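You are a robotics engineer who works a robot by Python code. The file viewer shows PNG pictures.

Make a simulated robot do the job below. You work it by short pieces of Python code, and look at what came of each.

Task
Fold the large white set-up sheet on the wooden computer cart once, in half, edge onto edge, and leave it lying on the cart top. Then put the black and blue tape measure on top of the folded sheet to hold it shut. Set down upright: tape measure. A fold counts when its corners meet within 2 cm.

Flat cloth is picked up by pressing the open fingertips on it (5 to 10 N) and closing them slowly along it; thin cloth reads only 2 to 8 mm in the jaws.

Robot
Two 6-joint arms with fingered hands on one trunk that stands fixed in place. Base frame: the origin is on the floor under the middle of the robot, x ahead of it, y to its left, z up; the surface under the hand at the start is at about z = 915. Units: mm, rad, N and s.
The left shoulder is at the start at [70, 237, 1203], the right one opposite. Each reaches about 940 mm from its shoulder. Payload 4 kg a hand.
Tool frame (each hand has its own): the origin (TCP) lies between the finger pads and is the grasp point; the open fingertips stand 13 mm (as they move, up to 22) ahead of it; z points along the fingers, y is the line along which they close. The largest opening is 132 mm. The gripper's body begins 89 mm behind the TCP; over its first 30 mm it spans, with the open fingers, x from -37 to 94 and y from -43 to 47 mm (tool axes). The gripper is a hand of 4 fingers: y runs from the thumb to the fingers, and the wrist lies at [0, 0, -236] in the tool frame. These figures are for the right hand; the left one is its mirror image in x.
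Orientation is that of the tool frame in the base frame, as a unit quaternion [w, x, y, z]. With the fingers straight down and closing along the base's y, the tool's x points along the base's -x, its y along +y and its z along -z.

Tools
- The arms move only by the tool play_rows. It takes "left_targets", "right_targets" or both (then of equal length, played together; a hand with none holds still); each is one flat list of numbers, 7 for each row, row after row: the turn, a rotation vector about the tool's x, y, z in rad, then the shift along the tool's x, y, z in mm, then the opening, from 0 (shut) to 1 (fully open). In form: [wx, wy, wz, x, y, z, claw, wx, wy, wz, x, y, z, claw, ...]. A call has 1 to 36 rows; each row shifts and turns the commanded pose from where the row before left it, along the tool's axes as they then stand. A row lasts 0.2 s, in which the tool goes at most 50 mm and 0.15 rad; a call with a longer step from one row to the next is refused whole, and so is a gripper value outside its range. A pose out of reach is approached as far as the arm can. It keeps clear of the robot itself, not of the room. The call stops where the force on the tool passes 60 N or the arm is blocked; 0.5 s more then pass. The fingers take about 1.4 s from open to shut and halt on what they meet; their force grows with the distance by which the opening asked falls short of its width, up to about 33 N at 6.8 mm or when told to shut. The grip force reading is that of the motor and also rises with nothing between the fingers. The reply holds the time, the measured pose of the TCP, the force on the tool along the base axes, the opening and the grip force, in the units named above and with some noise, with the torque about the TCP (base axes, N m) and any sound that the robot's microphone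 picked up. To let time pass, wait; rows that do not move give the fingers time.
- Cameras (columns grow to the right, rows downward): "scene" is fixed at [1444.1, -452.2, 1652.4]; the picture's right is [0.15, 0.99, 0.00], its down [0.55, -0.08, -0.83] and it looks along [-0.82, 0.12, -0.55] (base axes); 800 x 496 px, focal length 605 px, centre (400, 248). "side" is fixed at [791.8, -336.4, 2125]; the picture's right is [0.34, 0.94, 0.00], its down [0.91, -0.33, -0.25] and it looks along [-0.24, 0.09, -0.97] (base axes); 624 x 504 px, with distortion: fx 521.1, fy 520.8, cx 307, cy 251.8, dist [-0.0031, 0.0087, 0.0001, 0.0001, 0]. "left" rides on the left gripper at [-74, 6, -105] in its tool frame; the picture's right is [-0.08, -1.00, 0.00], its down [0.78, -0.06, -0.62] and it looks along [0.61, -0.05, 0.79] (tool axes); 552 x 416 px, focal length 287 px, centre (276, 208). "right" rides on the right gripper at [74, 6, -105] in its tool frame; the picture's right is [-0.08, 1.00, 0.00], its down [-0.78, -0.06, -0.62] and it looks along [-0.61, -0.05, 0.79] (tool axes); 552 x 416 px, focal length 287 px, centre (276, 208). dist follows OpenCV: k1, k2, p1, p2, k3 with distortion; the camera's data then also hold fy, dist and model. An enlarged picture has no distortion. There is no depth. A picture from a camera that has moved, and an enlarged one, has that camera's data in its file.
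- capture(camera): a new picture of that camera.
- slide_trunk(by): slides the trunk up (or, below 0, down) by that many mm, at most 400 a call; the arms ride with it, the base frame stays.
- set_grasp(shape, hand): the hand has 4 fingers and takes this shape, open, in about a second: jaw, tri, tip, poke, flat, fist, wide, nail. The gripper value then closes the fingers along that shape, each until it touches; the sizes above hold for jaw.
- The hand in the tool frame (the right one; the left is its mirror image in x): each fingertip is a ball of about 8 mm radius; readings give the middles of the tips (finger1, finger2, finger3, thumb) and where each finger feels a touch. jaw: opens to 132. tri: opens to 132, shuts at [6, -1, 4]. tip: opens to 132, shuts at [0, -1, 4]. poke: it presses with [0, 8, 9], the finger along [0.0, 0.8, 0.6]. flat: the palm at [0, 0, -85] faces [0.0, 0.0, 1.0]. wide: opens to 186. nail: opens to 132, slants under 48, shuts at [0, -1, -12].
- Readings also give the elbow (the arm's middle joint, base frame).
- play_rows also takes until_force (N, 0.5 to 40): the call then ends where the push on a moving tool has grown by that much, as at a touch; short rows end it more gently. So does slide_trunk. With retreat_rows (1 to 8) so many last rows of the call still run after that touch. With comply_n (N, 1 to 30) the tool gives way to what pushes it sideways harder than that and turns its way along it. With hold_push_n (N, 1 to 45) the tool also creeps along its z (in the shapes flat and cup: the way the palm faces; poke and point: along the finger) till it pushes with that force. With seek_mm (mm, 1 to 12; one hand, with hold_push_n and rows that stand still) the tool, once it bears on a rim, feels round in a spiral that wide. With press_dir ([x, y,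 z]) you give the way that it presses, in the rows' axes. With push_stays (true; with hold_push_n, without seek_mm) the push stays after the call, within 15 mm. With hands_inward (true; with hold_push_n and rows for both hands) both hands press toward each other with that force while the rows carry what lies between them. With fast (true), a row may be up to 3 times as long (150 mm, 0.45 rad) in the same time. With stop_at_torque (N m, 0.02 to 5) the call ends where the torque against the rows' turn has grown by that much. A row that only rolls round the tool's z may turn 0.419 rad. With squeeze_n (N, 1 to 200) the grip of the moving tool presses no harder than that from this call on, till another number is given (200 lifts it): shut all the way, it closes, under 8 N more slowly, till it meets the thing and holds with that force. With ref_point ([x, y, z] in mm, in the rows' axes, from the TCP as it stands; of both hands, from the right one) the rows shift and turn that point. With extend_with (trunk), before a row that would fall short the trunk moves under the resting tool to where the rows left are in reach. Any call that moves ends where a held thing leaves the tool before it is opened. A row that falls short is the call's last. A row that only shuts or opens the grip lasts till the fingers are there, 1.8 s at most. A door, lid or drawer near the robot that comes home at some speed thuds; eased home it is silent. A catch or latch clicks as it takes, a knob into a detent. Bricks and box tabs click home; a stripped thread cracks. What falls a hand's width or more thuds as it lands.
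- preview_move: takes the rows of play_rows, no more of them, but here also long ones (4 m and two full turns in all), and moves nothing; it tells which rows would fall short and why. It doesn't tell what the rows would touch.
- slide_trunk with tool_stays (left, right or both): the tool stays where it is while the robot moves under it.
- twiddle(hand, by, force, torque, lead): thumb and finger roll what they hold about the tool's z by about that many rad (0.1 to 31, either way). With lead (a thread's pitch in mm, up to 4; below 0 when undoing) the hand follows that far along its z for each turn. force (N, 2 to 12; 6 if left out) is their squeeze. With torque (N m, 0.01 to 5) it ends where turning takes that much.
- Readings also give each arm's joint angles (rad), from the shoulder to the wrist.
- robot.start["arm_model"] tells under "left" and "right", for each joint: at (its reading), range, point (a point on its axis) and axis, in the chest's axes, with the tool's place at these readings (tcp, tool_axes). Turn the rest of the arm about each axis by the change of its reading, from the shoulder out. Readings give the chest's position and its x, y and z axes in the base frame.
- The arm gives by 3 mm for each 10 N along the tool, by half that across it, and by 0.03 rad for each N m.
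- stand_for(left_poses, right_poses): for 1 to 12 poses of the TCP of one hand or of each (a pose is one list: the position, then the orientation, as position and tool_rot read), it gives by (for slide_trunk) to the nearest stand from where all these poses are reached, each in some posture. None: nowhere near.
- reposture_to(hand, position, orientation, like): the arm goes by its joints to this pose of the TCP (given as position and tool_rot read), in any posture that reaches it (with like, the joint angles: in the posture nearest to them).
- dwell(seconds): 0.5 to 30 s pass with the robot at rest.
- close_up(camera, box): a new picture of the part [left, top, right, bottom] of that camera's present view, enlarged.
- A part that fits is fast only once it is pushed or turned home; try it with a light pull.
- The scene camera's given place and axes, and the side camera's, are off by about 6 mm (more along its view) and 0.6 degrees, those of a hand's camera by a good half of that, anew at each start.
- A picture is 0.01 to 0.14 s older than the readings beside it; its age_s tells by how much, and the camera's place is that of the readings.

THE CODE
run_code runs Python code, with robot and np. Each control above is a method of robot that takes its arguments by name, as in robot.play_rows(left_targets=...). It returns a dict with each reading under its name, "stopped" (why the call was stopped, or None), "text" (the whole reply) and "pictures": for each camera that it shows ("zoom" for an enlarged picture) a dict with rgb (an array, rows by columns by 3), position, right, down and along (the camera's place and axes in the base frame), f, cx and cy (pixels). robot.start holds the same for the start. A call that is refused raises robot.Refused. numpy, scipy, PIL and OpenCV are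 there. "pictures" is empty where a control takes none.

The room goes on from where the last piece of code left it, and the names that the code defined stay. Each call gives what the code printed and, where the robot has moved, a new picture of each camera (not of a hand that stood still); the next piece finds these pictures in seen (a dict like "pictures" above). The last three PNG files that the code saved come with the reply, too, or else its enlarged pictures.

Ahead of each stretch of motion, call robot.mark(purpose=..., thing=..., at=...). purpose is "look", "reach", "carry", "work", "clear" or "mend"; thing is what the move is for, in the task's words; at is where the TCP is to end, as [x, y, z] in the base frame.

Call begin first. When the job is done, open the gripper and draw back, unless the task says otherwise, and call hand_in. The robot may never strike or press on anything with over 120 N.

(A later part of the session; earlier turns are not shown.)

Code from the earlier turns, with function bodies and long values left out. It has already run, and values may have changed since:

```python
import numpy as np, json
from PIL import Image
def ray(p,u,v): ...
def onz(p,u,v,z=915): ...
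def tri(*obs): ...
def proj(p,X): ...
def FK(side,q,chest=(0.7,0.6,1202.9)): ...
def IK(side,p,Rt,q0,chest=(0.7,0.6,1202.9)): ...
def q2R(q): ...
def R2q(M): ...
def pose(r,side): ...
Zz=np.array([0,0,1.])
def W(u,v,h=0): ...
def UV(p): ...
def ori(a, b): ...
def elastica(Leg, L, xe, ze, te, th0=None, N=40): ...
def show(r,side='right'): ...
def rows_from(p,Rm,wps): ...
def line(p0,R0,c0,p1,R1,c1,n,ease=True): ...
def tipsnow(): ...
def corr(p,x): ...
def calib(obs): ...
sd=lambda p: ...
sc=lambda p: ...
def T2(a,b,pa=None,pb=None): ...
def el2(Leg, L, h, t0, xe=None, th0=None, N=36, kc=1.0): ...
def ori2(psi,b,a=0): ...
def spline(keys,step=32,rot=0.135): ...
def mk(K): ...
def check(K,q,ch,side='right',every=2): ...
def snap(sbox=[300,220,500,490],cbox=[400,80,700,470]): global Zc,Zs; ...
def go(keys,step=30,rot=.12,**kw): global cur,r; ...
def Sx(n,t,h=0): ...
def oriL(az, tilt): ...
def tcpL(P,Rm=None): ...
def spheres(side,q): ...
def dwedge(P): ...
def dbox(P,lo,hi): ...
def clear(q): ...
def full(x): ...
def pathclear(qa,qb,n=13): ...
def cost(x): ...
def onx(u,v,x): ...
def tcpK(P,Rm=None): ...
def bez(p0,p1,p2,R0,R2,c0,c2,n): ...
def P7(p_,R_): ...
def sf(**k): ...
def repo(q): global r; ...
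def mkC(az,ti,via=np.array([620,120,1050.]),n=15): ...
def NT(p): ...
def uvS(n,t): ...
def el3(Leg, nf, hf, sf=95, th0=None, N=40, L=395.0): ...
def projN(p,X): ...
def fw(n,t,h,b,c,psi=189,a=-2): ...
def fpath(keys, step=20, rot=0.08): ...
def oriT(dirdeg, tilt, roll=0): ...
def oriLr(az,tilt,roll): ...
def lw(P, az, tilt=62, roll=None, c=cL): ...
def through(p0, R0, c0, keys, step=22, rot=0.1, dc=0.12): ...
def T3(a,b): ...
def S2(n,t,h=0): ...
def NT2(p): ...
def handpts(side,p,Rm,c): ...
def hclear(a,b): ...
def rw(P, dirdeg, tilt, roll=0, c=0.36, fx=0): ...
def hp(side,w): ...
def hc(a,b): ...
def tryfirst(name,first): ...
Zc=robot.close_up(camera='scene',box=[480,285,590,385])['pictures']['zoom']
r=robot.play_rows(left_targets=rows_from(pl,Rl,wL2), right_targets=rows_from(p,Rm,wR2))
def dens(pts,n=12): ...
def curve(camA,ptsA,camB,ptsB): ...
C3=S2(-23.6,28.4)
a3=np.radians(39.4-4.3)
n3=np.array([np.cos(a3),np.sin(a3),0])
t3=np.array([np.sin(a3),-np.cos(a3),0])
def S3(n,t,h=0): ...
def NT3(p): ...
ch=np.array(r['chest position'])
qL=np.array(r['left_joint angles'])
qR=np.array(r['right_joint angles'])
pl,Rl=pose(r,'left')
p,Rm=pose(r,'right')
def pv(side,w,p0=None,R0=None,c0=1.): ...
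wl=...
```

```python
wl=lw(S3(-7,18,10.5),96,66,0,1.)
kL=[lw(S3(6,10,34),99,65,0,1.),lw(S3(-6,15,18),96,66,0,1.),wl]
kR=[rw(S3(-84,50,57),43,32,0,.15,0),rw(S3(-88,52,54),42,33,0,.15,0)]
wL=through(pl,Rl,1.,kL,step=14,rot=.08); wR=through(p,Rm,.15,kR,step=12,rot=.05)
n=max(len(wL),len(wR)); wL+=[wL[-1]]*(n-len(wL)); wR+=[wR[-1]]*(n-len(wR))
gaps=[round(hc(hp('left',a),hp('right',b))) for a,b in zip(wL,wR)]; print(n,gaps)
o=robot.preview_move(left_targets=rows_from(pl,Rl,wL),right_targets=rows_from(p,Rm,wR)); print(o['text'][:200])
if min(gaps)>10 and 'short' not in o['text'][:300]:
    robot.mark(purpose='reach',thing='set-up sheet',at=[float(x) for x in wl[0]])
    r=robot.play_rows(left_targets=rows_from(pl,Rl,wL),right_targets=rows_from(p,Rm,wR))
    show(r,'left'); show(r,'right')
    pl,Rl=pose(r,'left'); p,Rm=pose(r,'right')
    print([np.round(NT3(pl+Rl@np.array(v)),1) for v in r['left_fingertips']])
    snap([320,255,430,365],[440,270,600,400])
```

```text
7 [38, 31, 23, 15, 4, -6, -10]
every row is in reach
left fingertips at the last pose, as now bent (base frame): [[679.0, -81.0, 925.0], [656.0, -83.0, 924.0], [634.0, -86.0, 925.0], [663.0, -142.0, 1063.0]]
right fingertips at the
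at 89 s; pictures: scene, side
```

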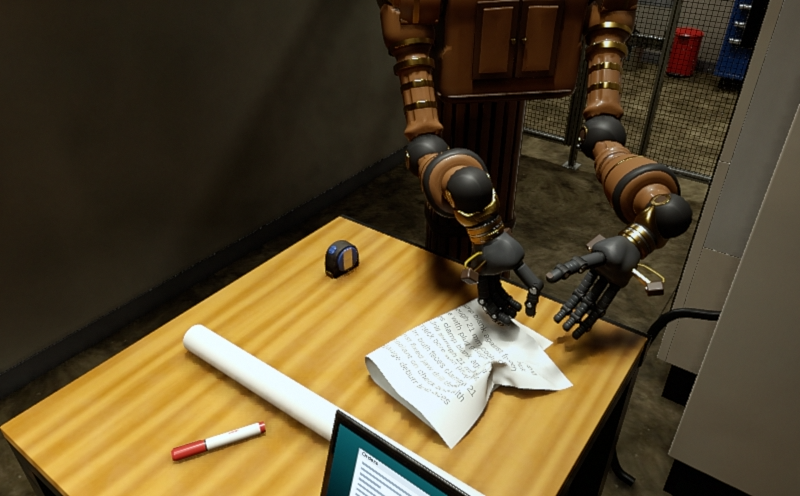

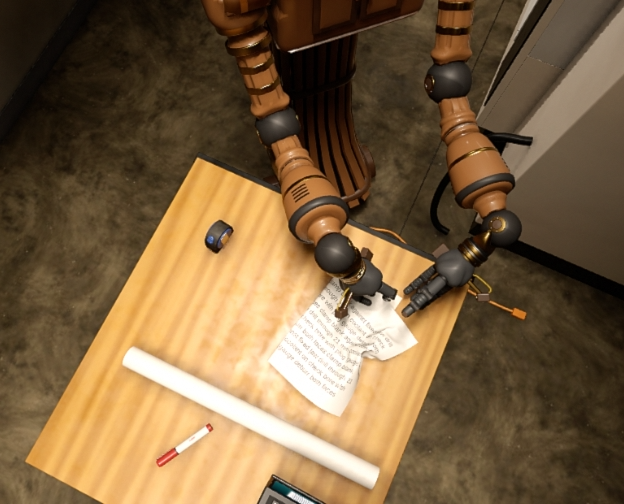

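```python
wr=rw(S3(-90,54,11),42,33,0,.15,0)
kR=[rw(S3(-86,52,50),43,32,0,.15,0),rw(S3(-90,54,28),42,33,0,.15,0),wr]
kL=[lw(S3(22,2,40),101,65,0,1.),lw(S3(4,8,24),97,66,0,1.)]
wR=through(p,Rm,.15,kR,step=11,rot=.05); wL=through(pl,Rl,1.,kL,step=8,rot=.045)
n=max(len(wL),len(wR)); wL=[(pl,Rl,1.)]*(n-len(wL))+wL; wR+=[wR[-1]]*(n-len(wR))
gaps=[round(hc(hp('left',a),hp('right',b))) for a,b in zip(wL,wR)]; print(n,gaps)
o=robot.preview_move(left_targets=rows_from(pl,Rl,wL),right_targets=rows_from(p,Rm,wR)); print(o['text'][:60])
def tips(side):
    P,M=pose(r,side); return [np.round(NT3(P+M@np.array(v)),1) for v in r[side+'_fingertips']]
if min(gaps)>10 and o['text'].startswith('every row'):
    robot.mark(purpose='reach',thing='set-up sheet',at=[float(x) for x in wr[0]])
    r=robot.play_rows(left_targets=rows_from(pl,Rl,wL),right_targets=rows_from(p,Rm,wR))
    show(r,'left'); show(r,'right')
    pl,Rl=pose(r,'left'); p,Rm=pose(r,'right')
    print(tips('left'),tips('right'))
    snap([280,240,460,440],[380,240,640,480])
```

```text
9 [40, 42, 40, 38, 42, 46, 48, 44, 40]
every row is in reach
left fingertips at the last pose, as n
t 91.5 stopped None uvh [371.7  -25.17  95.6 ] z [ 0.12 -0.9  -0.41] F [0.5, 0.8, -0.4] T [0.04, 0.0, -0.01] gap 131.5 grip 0.1
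  q [0.6, -0.202, 0.0, 0.969, -2.168, 1.349, -1.464] tips [[-22.8, 73.8, 4.8], [-0.3, 75.2, 5.5], [22.8, 73.7, 4.5], [0.7, -77.3, 2.8]] chest [0.5, 0.6, 1405.9]
t 91.5 stopped None uvh [314.52  -0.13  23.7 ] z [ 0.41  0.35 -0.84] F [0.1, 0.6, 0.1] T [0.0, -0.05, -0.03] gap 19.6 grip 0.0
  q [0.302, -0.003, 0.0, 1.55, -2.775, 1.407, -0.71] tips [[22.7, 18.6, 5.6], [0.4, 18.1, 5.2], [-22.8, 18.1, 5.1], [0.8, -19.2, 2.1]] chest [0.5, 0.6, 1405.9]
[array([ 4.2,  6.1, 26.3]), array([-15.8,  -4.2,  24.7]), array([-36.2, -15.1,  26.4]), array([-44.7,  48.1, 165.1])] [array([-89.3,  78.1,   9.1]), array([-91.6,  55.9,   9.5]), array([-94.3,  32.8,   9.3]), array([-62.2,  52.6,  32.4])]
at 92 s; pictures: scene, right, left, side, z2.png, z0.png
```

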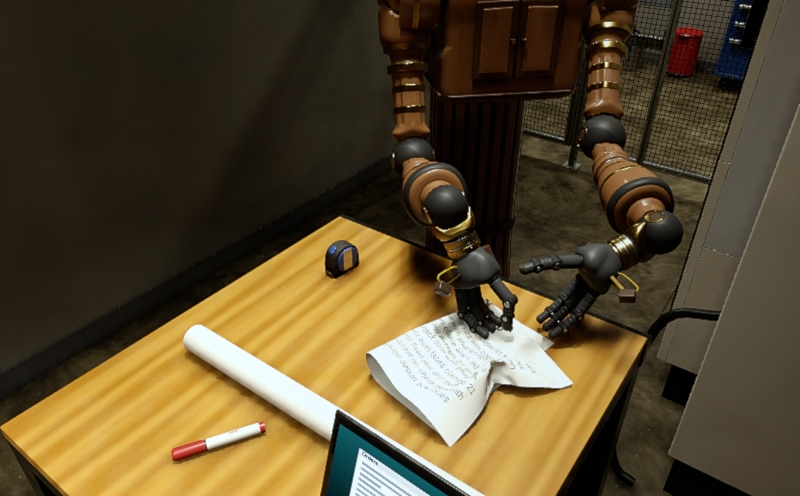

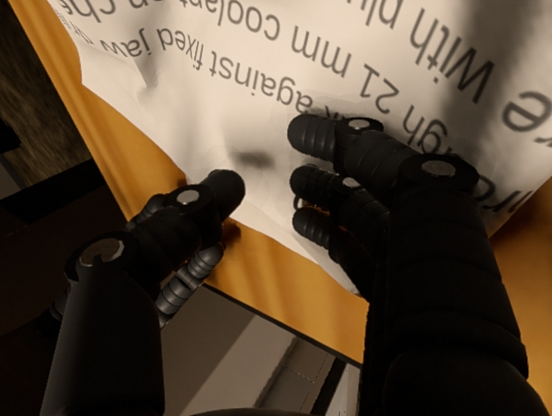

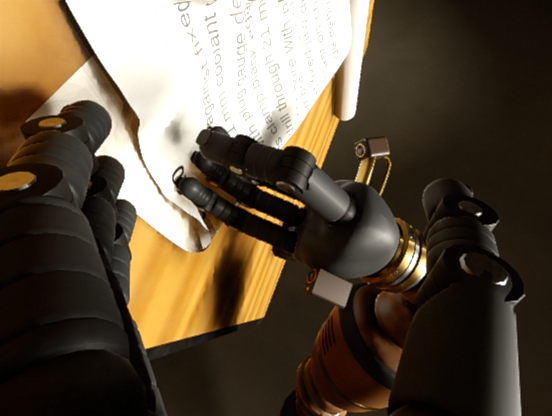

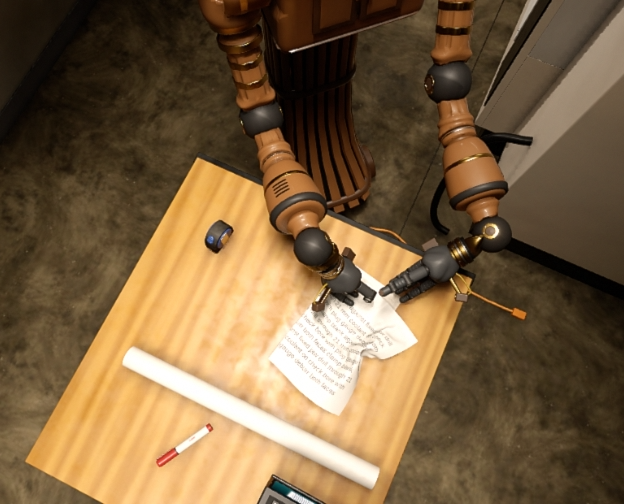

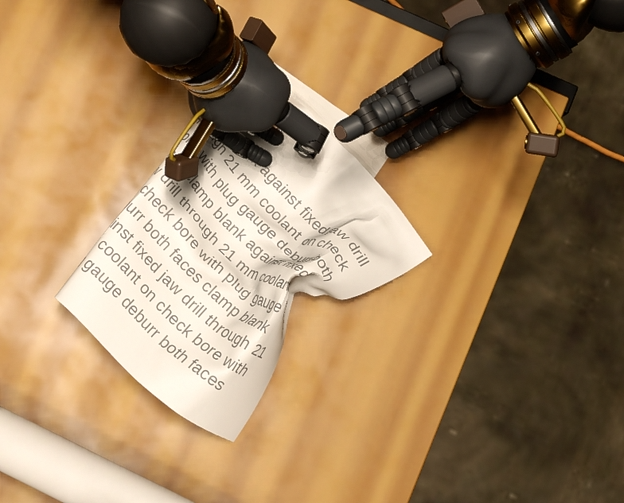

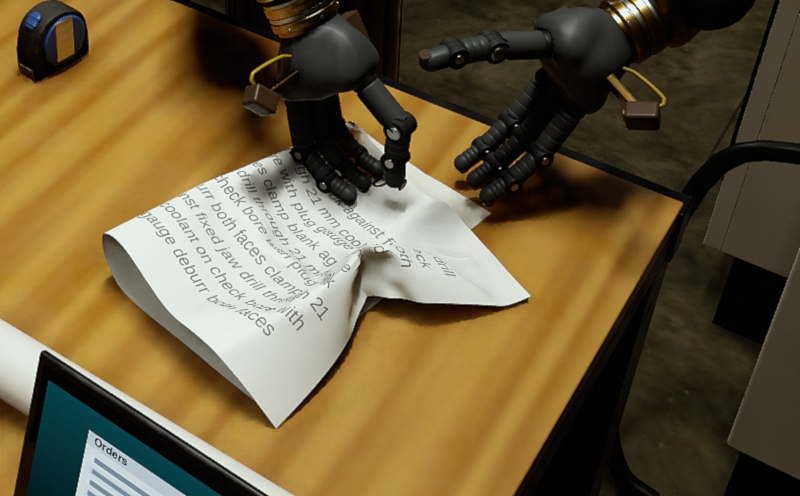

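```python
print(NT3(onz(sc(Zc),490,213,916)))
wl=lw(S3(-7,19,9),96,66,0,1.)
wL=through(pl,Rl,1.,[lw(S3(-5,16,16),96,66,0,1.),wl],step=9,rot=.05)
print([round(hc(hp('left',a),hp('right',(p,Rm,.15)))) for a in wL])
robot.mark(purpose='work',thing='set-up sheet',at=[float(x) for x in wl[0]])
r=robot.play_rows(left_targets=rows_from(pl,Rl,wL))
pl,Rl=pose(r,'left')
r=robot.play_rows(left_targets=[0,0,0,0,0,0,1.]*3,hold_push_n=9,press_dir=[float(x) for x in Rl.T@-Zz],push_stays=True)
show(r,'left'); pl,Rl=pose(r,'left'); p,Rm=pose(r,'right')
print(tips('left'),tips('right')); print(r['text'][-900:])
snap([320,255,430,365],[440,270,600,400])
```

```text
[ 2.01 -0.07  1.  ]
[42, 34, 27, 24]
t 94.1 stopped None uvh [360.65 -17.48  76.8 ] z [ 0.09 -0.91 -0.41] F [-1.5, 1.6, 9.9] T [0.33, 0.03, -0.01] gap 131.4 grip 0.1
  q [0.646, -0.216, 0.0, 0.838, -2.162, 1.316, -1.543] tips [[-22.7, 71.8, 6.0], [0.8, 72.0, 5.9], [23.0, 71.8, 6.0], [0.7, -77.3, 2.8]] chest [-0.3, -0.1, 1406.9]
[array([-5.6, 18.4,  9. ]), array([-26. ,   6.7,   8.7]), array([-45.4,  -4.1,   8.8]), array([-55.3,  57.3, 146.1])] [array([-89.5,  77.3,   9.6]), array([-91.8,  55.1,  10. ]), array([-94.5,  32.1,   9.8]), array([-62.4,  51.9,  32.9])]
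.8, 6.0], [0.8, 72.0, 5.9], [23.0, 71.8, 6.0], [0.7, -77.3, 2.8]]
left_touch: [-, -, [24.6, 79.2, 12.0], -]
left_joint angles: [0.646, -0.216, 0.0, 0.838, -2.162, 1.316, -1.543]
left_elbow: [306.9, 162.2, 1143.6]
right_position: [640.0, -151.4, 939.2]
right_tool_rot: [-0.257, 0.875, -0.391, 0.122]
right_wrist_force: [0.2, -0.4, -1.2]
right_mean force: [0.14, -0.05, 0.08]
right_wrist_torque: [0.02, 0.02, -0.03]
right_finger_gap: 19.6
right_grip_force: 0.0
right_shape: jaw
right_fingertips: [[22.7, 18.6, 5.6], [0.4, 18.1, 5.2], [-22.8, 18.1, 5.1], [0.8, -19.2, 2.1]]
right_joint angles: [0.302, -0.003, 0.0, 1.55, -2.775, 1.407, -0.71]
right_elbow: [208.0, -235.0, 1076.3]
left joints allow a turn about the tool's z of: [1.396, -4.538]
trunk travel left (down, up): [-889.0, 51.0]
chest position: [-0.3, -0.1, 1406.9]
chest axes: [[1.0, 0.0, 0.0008], [0.0, 1.0, -0.0003], [-0.0008, 0.0003, 1.0]]
at 94 s; pictures: scene, left, side, z2.png, z0.png
```

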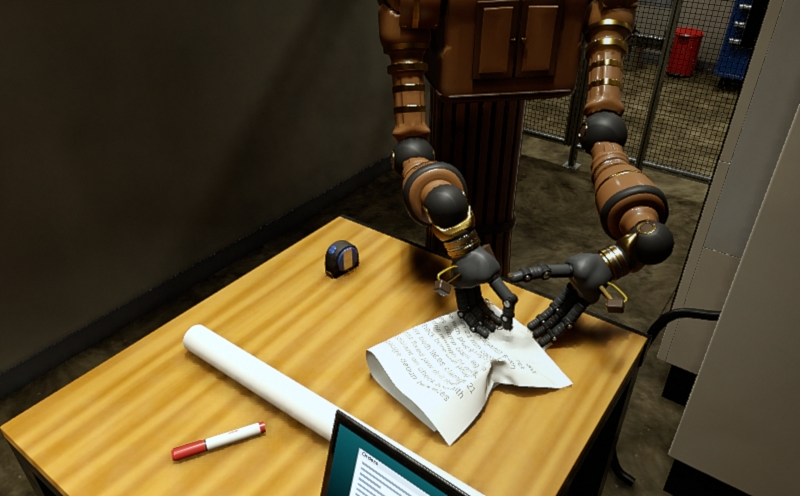

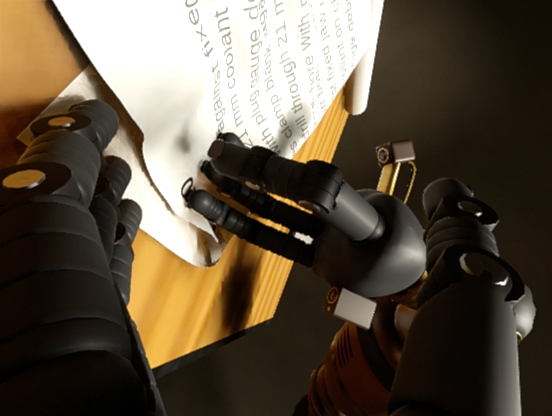

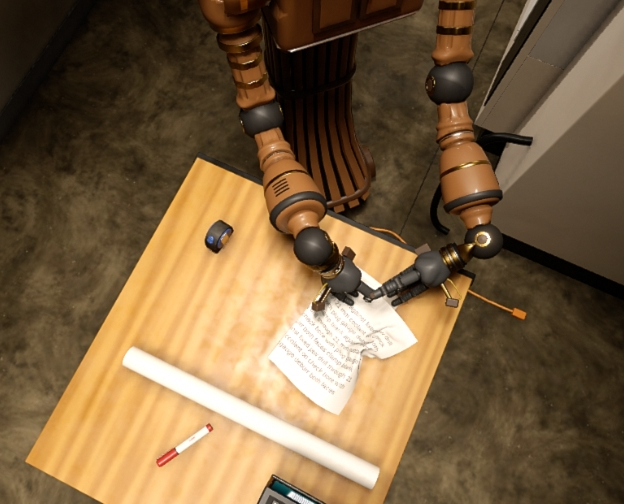

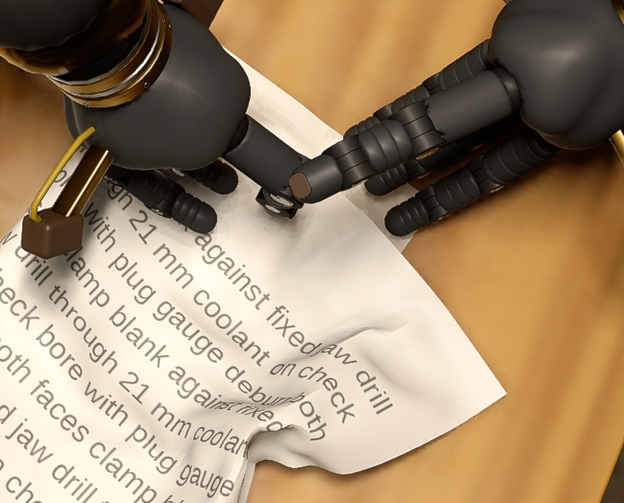

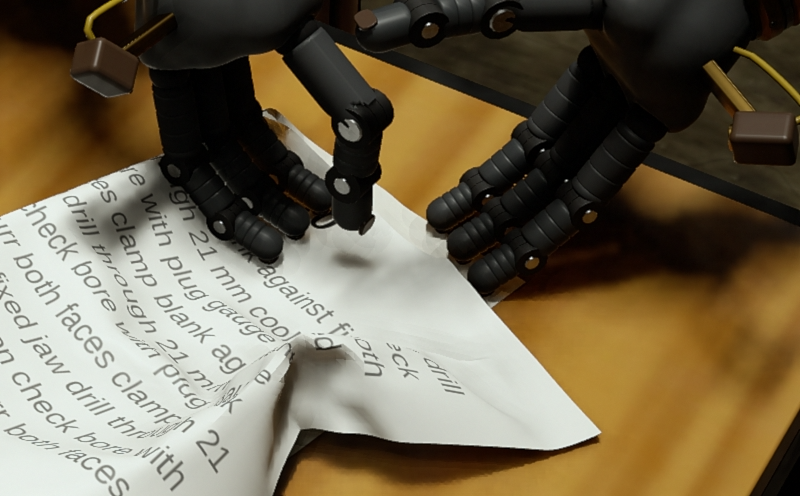

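```python
wr=rw(S3(-132,48,8),47,33,0,.15,0)
w0=rw(S3(-91.8,55,8),42,33,0,.15,0)
wR=[(p+np.array([0,0,-1.8]),Rm,.15)]*2
wR+=through(wR[-1][0],Rm,.15,[(wr[0]+np.array([0,0,wR[-1][0][2]-w0[0][2]]),wr[1],.15)],step=8,rot=.03)
print(len(wR),np.round(w0[0]-p,1))
robot.mark(purpose='work',thing='set-up sheet',at=[float(x) for x in wr[0]])
r=robot.play_rows(right_targets=rows_from(p,Rm,wR),hold_push_n=3.5,press_dir=[float(x) for x in Rm.T@-Zz],push_stays=True)
show(r,'left'); show(r,'right'); pl,Rl=pose(r,'left'); p,Rm=pose(r,'right')
print(tips('left'),tips('right'))
snap([280,240,460,440],[380,240,640,480])
```

```text
9 [ 0.2 -0.3 -2.3]
t 96.4 stopped None uvh [357.78 -15.56  78.8 ] z [ 0.09 -0.91 -0.41] F [0.6, 0.2, 9.2] T [0.14, 0.13, 0.01] gap 132.0 grip 0.1
  q [0.648, -0.216, 0.0, 0.834, -2.157, 1.319, -1.541] tips [[-22.9, 74.2, 4.7], [-0.5, 73.8, 5.0], [22.9, 73.2, 5.0], [0.7, -77.3, 2.8]] chest [-0.4, -0.1, 1406.8]
t 96.4 stopped None uvh [278.38 -16.87  22.7 ] z [ 0.38  0.41 -0.83] F [2.2, 1.7, 3.9] T [0.0, 0.0, -0.02] gap 19.5 grip 0.2
  q [0.225, 0.07, 0.0, 1.642, -2.653, 1.454, -0.777] tips [[22.7, 18.6, 5.6], [0.4, 18.1, 5.2], [-23.3, 17.7, 4.8], [0.8, -19.2, 2.1]] chest [-0.4, -0.1, 1406.8]
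[array([-7.2, 19.2,  9.1]), array([-26.9,   8.5,   9.4]), array([-47.4,  -2.8,   9.9]), array([-57.4,  59.6, 148.3])] [array([-125.6,   69.1,    7.7]), array([-130. ,   47.3,    8.4]), array([-134.7,   24. ,    9. ]), array([-101.1,   41.7,   31.6])]
at 97 s; pictures: scene, right, side, z2.png, z0.png
```

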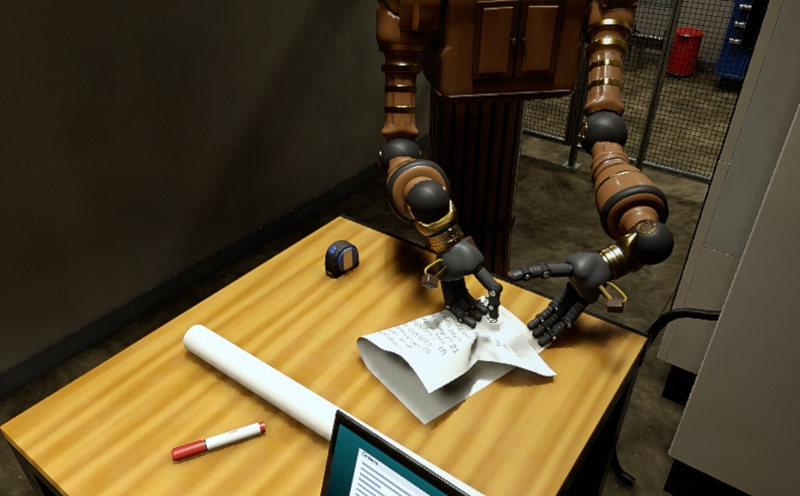

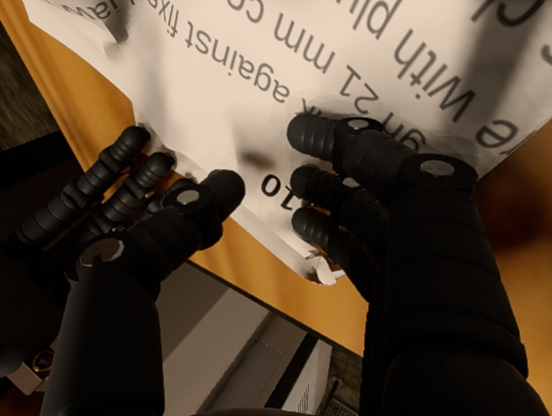

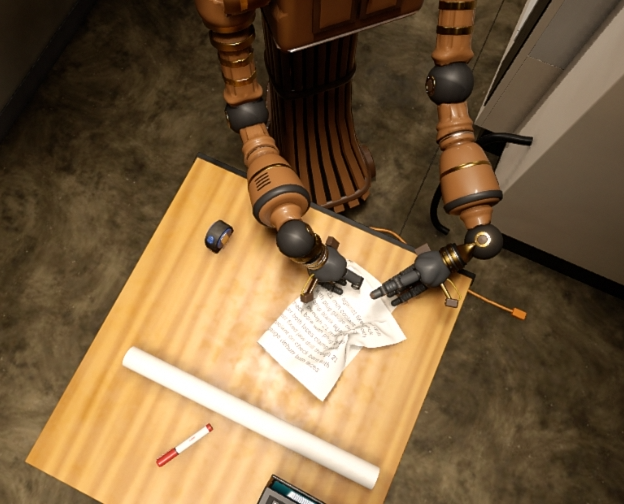

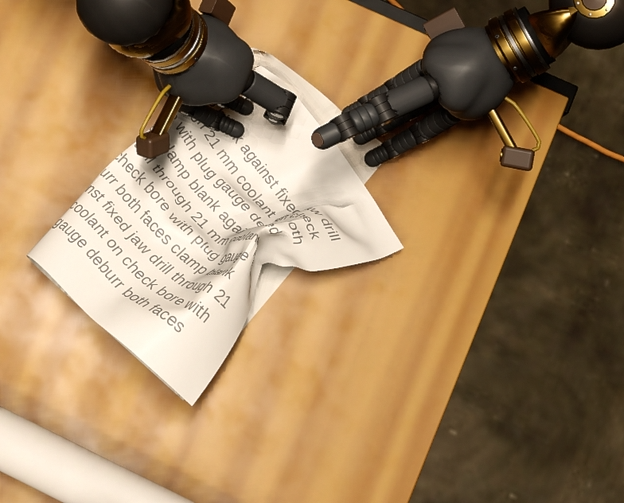

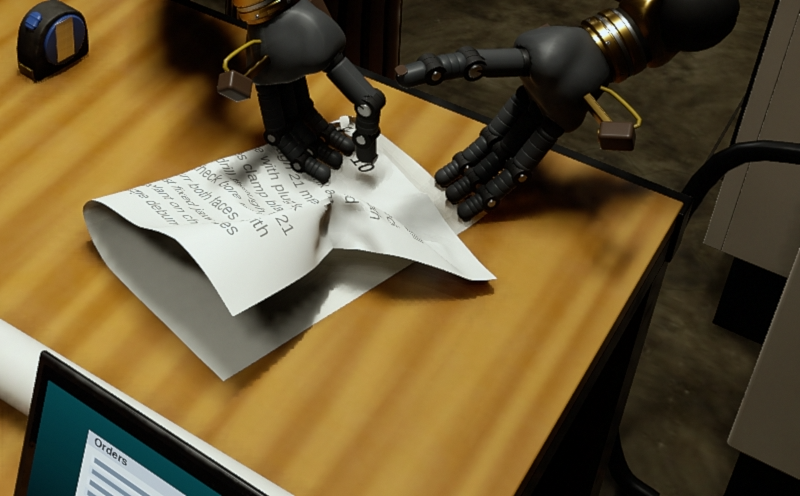

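```python
for nm,a,b in [('D',(402,249),(495,279)),('A',(193,405),(233,316)),('loopB',(28,256),(84,207)),('ridge',(265,263),(331,249))]:
    x,e=T3(a,b); print(nm,np.round(NT3(x),1),np.round(e,1))
for nm,b in [('B',(224,380)),('lowfront',(414,262)),('lowfront2',(460,234)),('lowside',(140,297))]: print(nm,np.round(NT3(onz(sc(Zc),*b,916)),1))
Z6=robot.close_up(camera='right',box=[230,160,400,300])['pictures']['zoom']; Image.fromarray(Z6['rgb']).save('z6.png')
Z7=robot.close_up(camera='left',box=[40,40,300,300])['pictures']['zoom']; Image.fromarray(Z7['rgb']).save('z7.png')
Z4=robot.close_up(camera='scene',box=[430,280,565,370])['pictures']['zoom']; Image.fromarray(Z4['rgb']).save('z4.png')
print(r['text'][:900])
```

```text
D [57.4 76.7 14.9] [0.3 0.3]
A [-22.2 297.7  73.3] [0.5 0.5]
loopB [-212.6  277.3   39.7] [0.1 0.1]
ridge [-39.4 162.9  37.2] [2.8 2.8]
B [-28.9 298.3   1. ]
lowfront [-6.9 96.   1. ]
lowfront2 [-0.4 40.6  1. ]
lowside [-134.1  287.     1. ]
t: 96.4
left_position: [659.4, -110.0, 993.8]
left_tool_rot: [0.026, -0.04, 0.838, -0.544]
left_wrist_force: [0.6, 0.2, 9.2]
left_still pressing with: 9
left_wrist_torque: [0.14, 0.13, 0.01]
left_finger_gap: 132.0
left_grip_force: 0.1
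left_shape: jaw
left_fingertips: [[-22.9, 74.2, 4.7], [-0.5, 73.8, 5.0], [22.9, 73.2, 5.0], [0.7, -77.3, 2.8]]
left_touch: [-, -, [23.2, 80.8, 11.0], -]
left_joint angles: [0.648, -0.216, 0.0, 0.834, -2.157, 1.319, -1.541]
left_elbow: [303.4, 161.2, 1143.6]
right_position: [603.5, -166.4, 937.7]
right_tool_rot: [-0.269, 0.89, -0.352, 0.105]
right_wrist_force: [2.2, 1.7, 3.9]
right_still pressing with: 3.5
right_wrist_torque: [0.0, 0.0, -0.02]
right_finger_gap: 19.5
right_grip_force: 0.2
right_shape: jaw
right_fingertips: [[22.7, 18.6, 5.6], [0.4, 18.1, 5.2], [-23.3, 17.7, 4.8], [0.8, -19.2, 2.1]]
right_joint angles: [0.225, 0.07, 0.0, 1.642, -2.653, 1.454,
at 97 s; pictures: z6.png, z7.png, z4.png
```

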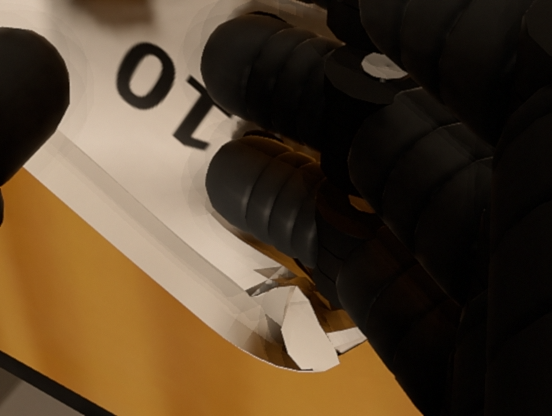

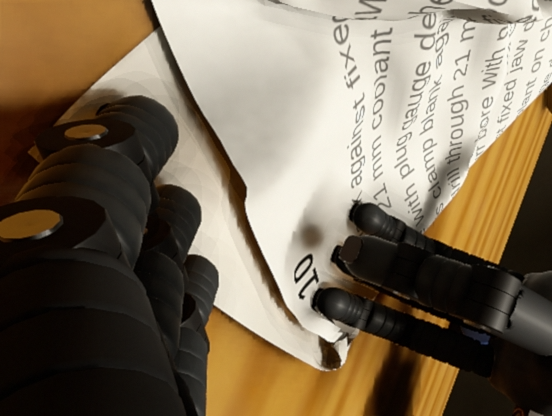

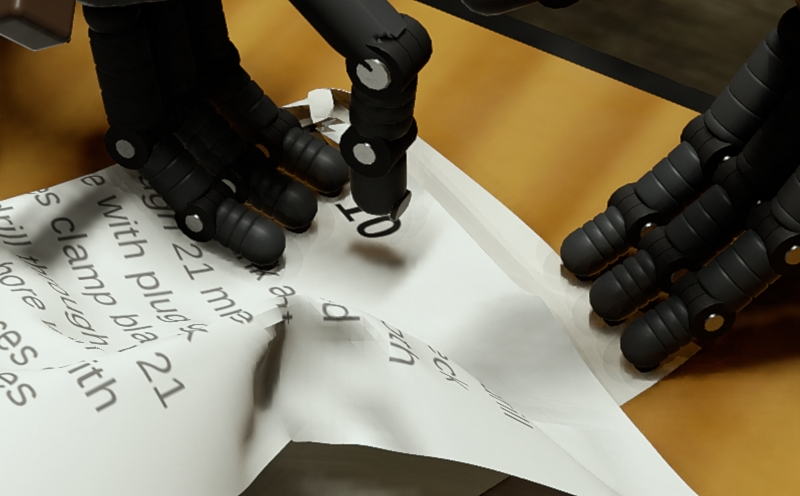

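```python
Z6=robot.close_up(camera='right',box=[285,230,365,290])['pictures']['zoom']; Image.fromarray(Z6['rgb']).save('z6.png')
Z7=robot.close_up(camera='left',box=[165,215,245,280])['pictures']['zoom']; Image.fromarray(Z7['rgb']).save('z7.png')
Z4=robot.close_up(camera='scene',box=[465,285,525,325])['pictures']['zoom']; Image.fromarray(Z4['rgb']).save('z4.png')
print(Z6['rgb'].shape,Z7['rgb'].shape,Z4['rgb'].shape)
```

```text
(416, 552, 3) (416, 552, 3) (496, 800, 3)
at 97 s; pictures: z6.png, z7.png, z4.png
```

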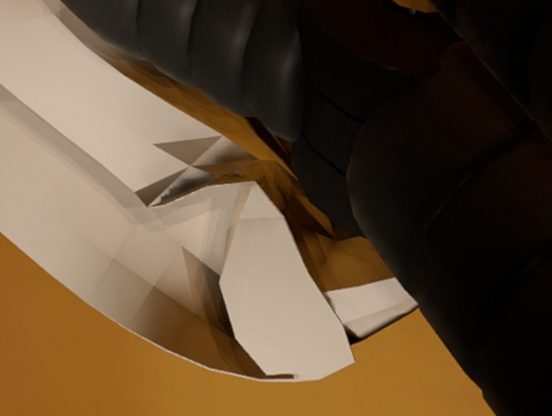

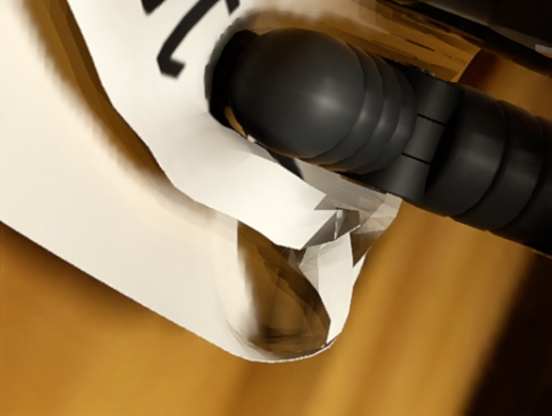

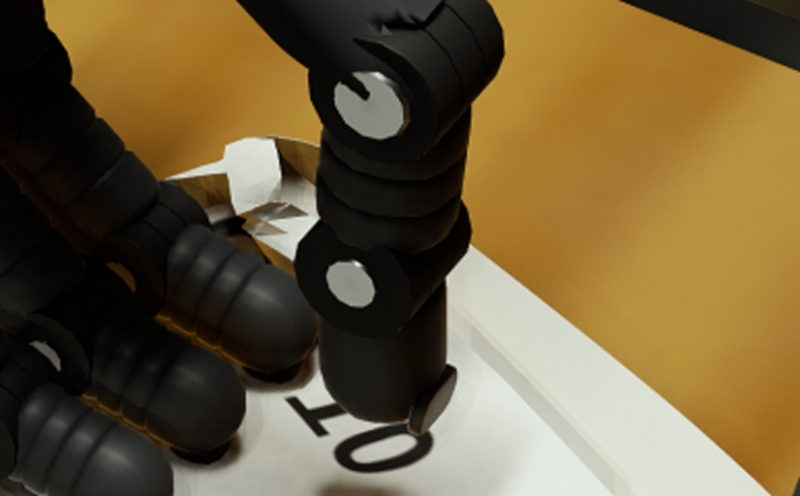

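```python
e7=[(0,222),(120,292),(240,360),(300,358),(330,345),(328,320),(302,275),(300,250),(175,188),(107,97),(70,0)]
e6=[(0,233),(140,340),(250,380),(297,377),(265,368),(238,340),(220,275),(148,207),(0,88)]
for a,b in [((330,345),(297,377)),((300,250),(148,207)),((352,235),(253,181)),((350,300),(354,361)),((302,275),(220,275)),((328,320),(250,356))]:
    x,e=tri((Z7,*a),(Z6,*b)); print(a,b,np.round(NT3(x),1),np.round(e,1))
print('low',[np.round(NT3(onz(Z7,*a,916))) for a in e7[:3]],[np.round(NT3(onz(Z6,*a,916))) for a in e6[:3]])
print('flap',[np.round(NT3(onz(Z7,*a,921))) for a in e7[7:]],[np.round(NT3(onz(Z6,*a,921))) for a in e6[7:]])
print('10',np.round(NT3(onz(Z7,185,0,918))),np.round(NT3(onz(sc(Z4),385,445,918))))
snap([320,250,430,360],[420,280,580,430])
```

```text
(330, 345) (297, 377) [-153.1   -0.3   18. ] [0.5 0.5]
(300, 250) (148, 207) [-137.4    7.1   16. ] [1.1 1.1]
(352, 235) (253, 181) [-145.    13.5   16.1] [1. 1.]
(350, 300) (354, 361) [-156.1    5.7   17.2] [1.4 1.4]
(302, 275) (220, 275) [-144.1    4.7   15.4] [1.9 1.9]
(328, 320) (250, 356) [-149.1    1.6   18.8] [1.5 1.5]
low [array([-100.,   -6.,    1.]), array([-129.,   -6.,    1.]), array([-166.,   -5.,    1.])] [array([-120.,  -32.,    1.]), array([-136.,  -35.,    1.]), array([-148.,  -31.,    1.])]
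flap [array([-157.,   10.,    6.]), array([-119.,    7.,    6.]), array([-98.,  10.,   6.]), array([-83.,  15.,   6.])] [array([-135.,   -8.,    6.]), array([-119.,   -4.,    6.])]
10 [-106.   25.    3.] [-109.   32.    3.]
at 97 s; pictures: z2.png, z0.png
```

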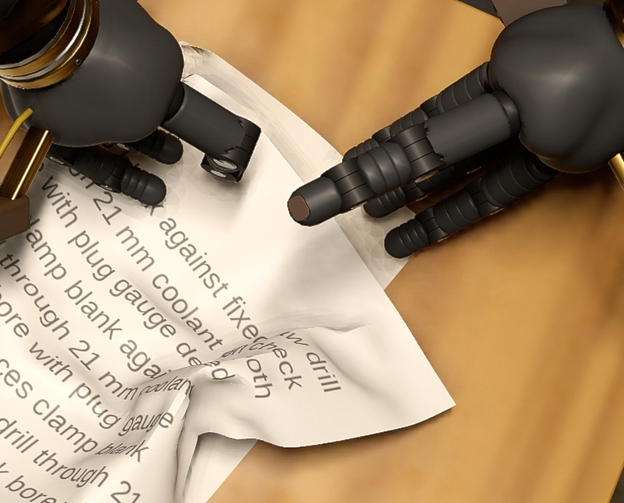

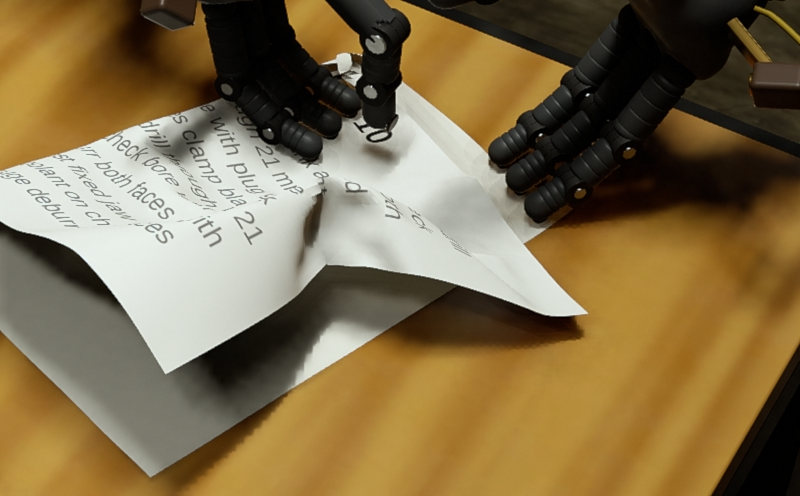

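```python
C4=S3(3.7,2.5); a4=np.radians(28.8); n4=np.array([np.cos(a4),np.sin(a4),0]); t4=np.array([np.sin(a4),-np.cos(a4),0])
def S4(n,t,h=0): return C4+n*n4+t*t4+h*Zz
def NT4(p): d=np.array(p)-C4; return np.array([d@n4,d@t4,p[2]-915])
def tips(side):
    P,M=pose(r,side); return [np.round(NT4(P+M@np.array(v)),1) for v in r[side+'_fingertips']]
print(tips('left'),tips('right'))
qR=np.array(r['right_joint angles']); o=hp('left',(pl,Rl,1.))
for d,t_,c,n_,tt in ((41,33,.15,-57,65),(41,33,.05,-57,65),(41,35,.05,-57,65),(48,33,.05,-57,65),(41,33,.05,-65,65),(34,36,.05,-62,65),(41,33,.05,-57,72)):
    for h in (8,18):
        w=rw(S4(n_,tt,h),d,t_,-2.5,c,0); qq=IK('right',w[0],w[1],qR,ch); a=hp('right',w)
        D_=np.linalg.norm(o[0][:,None]-a[0][None],axis=2)-o[1][:,None]-a[1][None]; i,j=np.unravel_index(D_.argmin(),D_.shape)
        print(d,t_,c,n_,tt,h,np.round(qq[0][4],2),round(qq[1],1),round(D_.min()),i,j)
```

```text
[array([-9. , 17.8,  9.1]), array([-29.8,   9.3,   9.4]), array([-51.4,   0.3,   9.9]), array([-54.4,  63.5, 148.3])] [array([-121.2,   80.4,    7.7]), array([-128. ,   59.2,    8.4]), array([-135.2,   36.6,    9. ]), array([-99.9,  50.5,  31.6])]
41 33 0.15 -57 65 8 -2.84 0.0 5 27 36
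41 33 0.15 -57 65 18 -2.85 0.0 1 27 36
41 33 0.05 -57 65 8 -2.84 0.0 11 27 36
41 33 0.05 -57 65 18 -2.84 0.0 7 27 36
41 35 0.05 -57 65 8 -2.8 0.0 15 27 36
41 35 0.05 -57 65 18 -2.8 0.0 10 27 35
48 33 0.05 -57 65 8 -2.76 0.0 11 27 36
48 33 0.05 -57 65 18 -2.76 0.0 7 27 36
41 33 0.05 -65 65 8 -2.83 0.0 18 27 36
41 33 0.05 -65 65 18 -2.83 0.0 12 27 35
34 36 0.05 -62 65 8 -2.86 1.3 22 27 35
34 36 0.05 -62 65 18 -2.86 1.7 12 27 35
41 33 0.05 -57 72 8 -2.82 0.0 12 27 36
41 33 0.05 -57 72 18 -2.82 0.0 8 27 36
at 97 s; pictures: none, as the robot has not moved
```

```python
kR=[rw(S4(-118,61,18),46,33,-1,.12,0),rw(S4(-82,65,20),44,34,-2,.06,0),rw(S4(-66,65,14),43,34,-2.5,.05,0),rw(S4(-65,65,10.5),43,34,-2.5,.05,0)]
wR=through(p,Rm,.15,kR,step=15,rot=.05)
gaps=[round(hc(hp('left',(pl,Rl,1.)),hp('right',b))) for b in wR]; print(gaps)
o=robot.preview_move(right_targets=rows_from(p,Rm,wR)); print(o['text'][:60])
if min(gaps)>10 and o['text'].startswith('every row'):
    robot.mark(purpose='mend',thing='set-up sheet',at=[float(x) for x in wR[-1][0]])
    r=robot.play_rows(right_targets=rows_from(p,Rm,wR))
    show(r,'left'); show(r,'right')
    pl,Rl=pose(r,'left'); p,Rm=pose(r,'right')
    print(tips('left'),tips('right'))
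    Z7=robot.close_up(camera='left',box=[40,40,300,300])['pictures']['zoom']; Image.fromarray(Z7['rgb']).save('z7.png')
    snap([280,240,460,440],[380,240,640,480])
```

```text
[41, 33, 26, 19, 16, 19]
every row is in reach
right fingertips at the last pose, as 
t 98.6 stopped None uvh [357.78 -15.85  78.8 ] z [ 0.09 -0.91 -0.41] F [-0.6, -1.9, 7.4] T [0.17, 0.06, -0.02] gap 132.1 grip 0.1
  q [0.644, -0.218, 0.0, 0.841, -2.159, 1.318, -1.543] tips [[-22.9, 74.2, 4.7], [-0.5, 73.8, 5.0], [22.9, 73.2, 5.0], [0.7, -77.3, 2.8]] chest [-0.5, -0.3, 1406.9]
t 98.6 stopped None uvh [330.97   8.21  17.9 ] z [ 0.43  0.35 -0.83] F [0.6, -0.2, 2.7] T [0.05, 0.06, 0.0] gap 7.1 grip 0.1
  q [0.337, -0.016, 0.0, 1.477, -2.787, 1.358, -0.761] tips [[23.2, 11.3, 4.5], [-0.4, 10.9, 4.6], [-23.1, 9.4, 5.4], [-0.4, -11.7, 3.2]] chest [-0.5, -0.3, 1406.9]
[array([-8.8, 17.6,  9.2]), array([-29.6,   9.2,   9.4]), array([-51.2,   0.2,   9.8]), array([-54.7,  63.1, 148.3])] [array([-59.7,  87.8,   8.8]), array([-65.1,  64.9,   8. ]), array([-69.1,  42.5,   7.3]), array([-47.8,  59.8,  21.7])]
at 99 s; pictures: scene, right, side, z7.png, z2.png, z0.png
```

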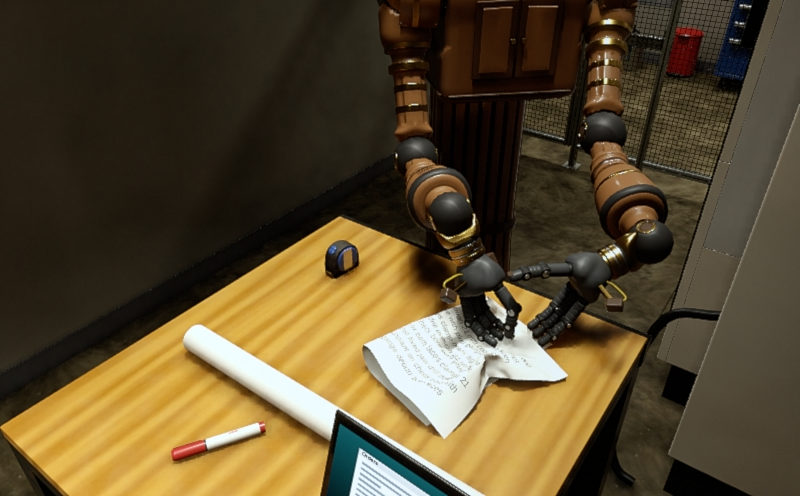

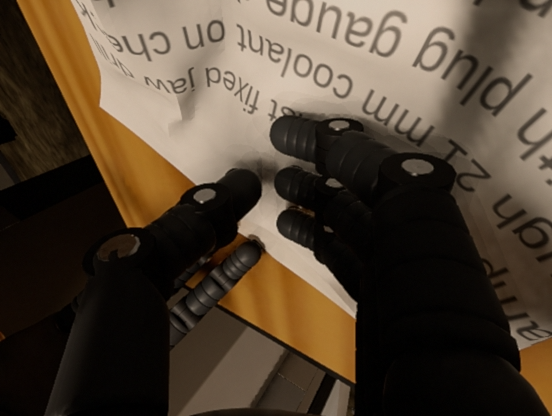

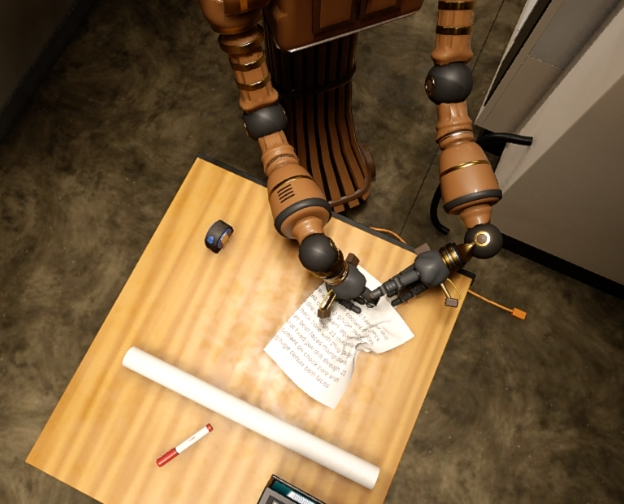

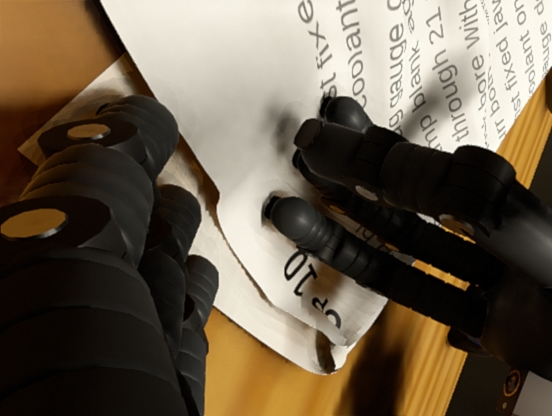

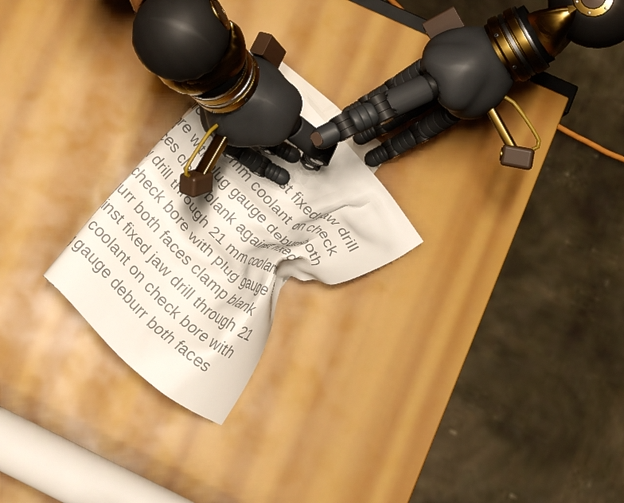

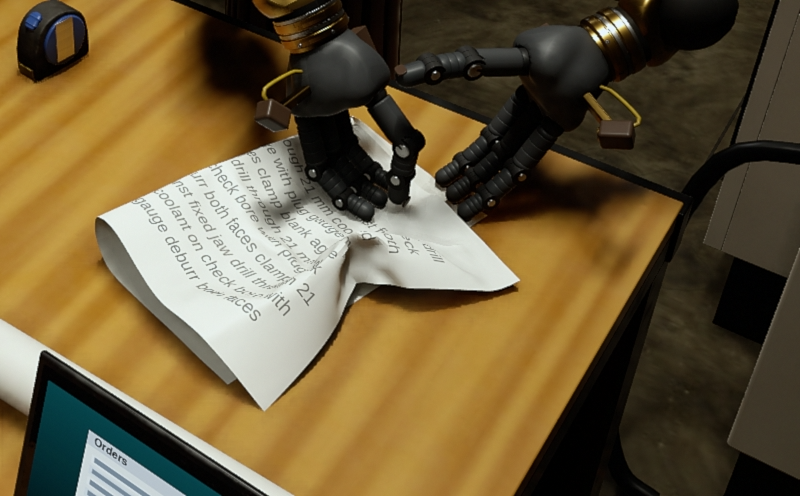

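```python
for nm,a,b in [('D',(423,243),(519,281)),('A',(221,424),(265,410)),('loopB',(45,276),(96,221))]:
    x,e=T3(a,b); print(nm,np.round(NT4(x),1),np.round(e,1))
print('B',np.round(NT4(onz(sc(Zc),228,385,916))),'front',np.round(NT4(onz(sc(Zc),380,286,916))))
w0=rw(S4(-65,65,8),43,34,-2.5,.05,0); wr=rw(S4(-120,54,8),49,33,-2.,.05,0)
dz=p[2]-w0[0][2]-.5
wR=[(p-[0,0,.5],Rm,.05)]+through(p-[0,0,.5],Rm,.05,[(wr[0]+[0,0,dz],wr[1],.05)],step=8,rot=.03)
robot.mark(purpose='work',thing='set-up sheet',at=[float(x) for x in wr[0]])
r=robot.play_rows(right_targets=rows_from(p,Rm,wR),hold_push_n=5,press_dir=[float(x) for x in Rm.T@-Zz],push_stays=True)
show(r,'left'); show(r,'right'); pl,Rl=pose(r,'left'); p,Rm=pose(r,'right')
print(tips('left'),tips('right'))
Z7=robot.close_up(camera='left',box=[40,40,300,300])['pictures']['zoom']; Image.fromarray(Z7['rgb']).save('z7.png')
snap([280,240,460,440],[380,240,640,480])
```

```text
D [72.5 50.5 10.9] [0.6 0.6]
A [ 39.  291.3   0.5] [0.2 0.2]
loopB [-161.6  300.1   43. ] [0.5 0.5]
B [  6. 298.   1.] front [  2. 136.   1.]
t 101.1 stopped None uvh [357.45 -16.91  77.9 ] z [ 0.09 -0.91 -0.41] F [-2.3, -0.7, 9.5] T [0.16, 0.12, 0.11] gap 131.7 grip 0.1
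  q [0.644, -0.218, 0.0, 0.84, -2.159, 1.316, -1.538] tips [[-22.7, 73.6, 6.3], [-0.5, 73.8, 5.0], [22.9, 73.2, 5.0], [0.7, -77.3, 2.8]] chest [-1.2, 0.9, 1405.8]
t 101.1 stopped None uvh [283.8  -19.02  18.1 ] z [ 0.39  0.4  -0.83] F [4.9, 3.1, 6.4] T [0.03, 0.05, -0.12] gap 6.9 grip 0.1
  q [0.218, 0.051, 0.0, 1.639, -2.681, 1.435, -0.831] tips [[23.2, 11.3, 4.5], [-0.4, 10.9, 4.6], [-23.1, 9.4, 5.4], [-0.5, -12.9, 3.6]] chest [-1.2, 0.9, 1405.8]
[array([-10.7,  18. ,   8.1]), array([-30.6,   8.1,   8.5]), array([-52.2,  -0.9,   9. ]), array([-55. ,  62.4, 147.4])] [array([-110.3,   75.9,    9. ]), array([-118.1,   53.6,    8.2]), array([-124.4,   31.8,    7.5]), array([-100.2,   46.3,   22.2])]
at 101 s; pictures: scene, right, side, z7.png, z2.png, z0.png
```

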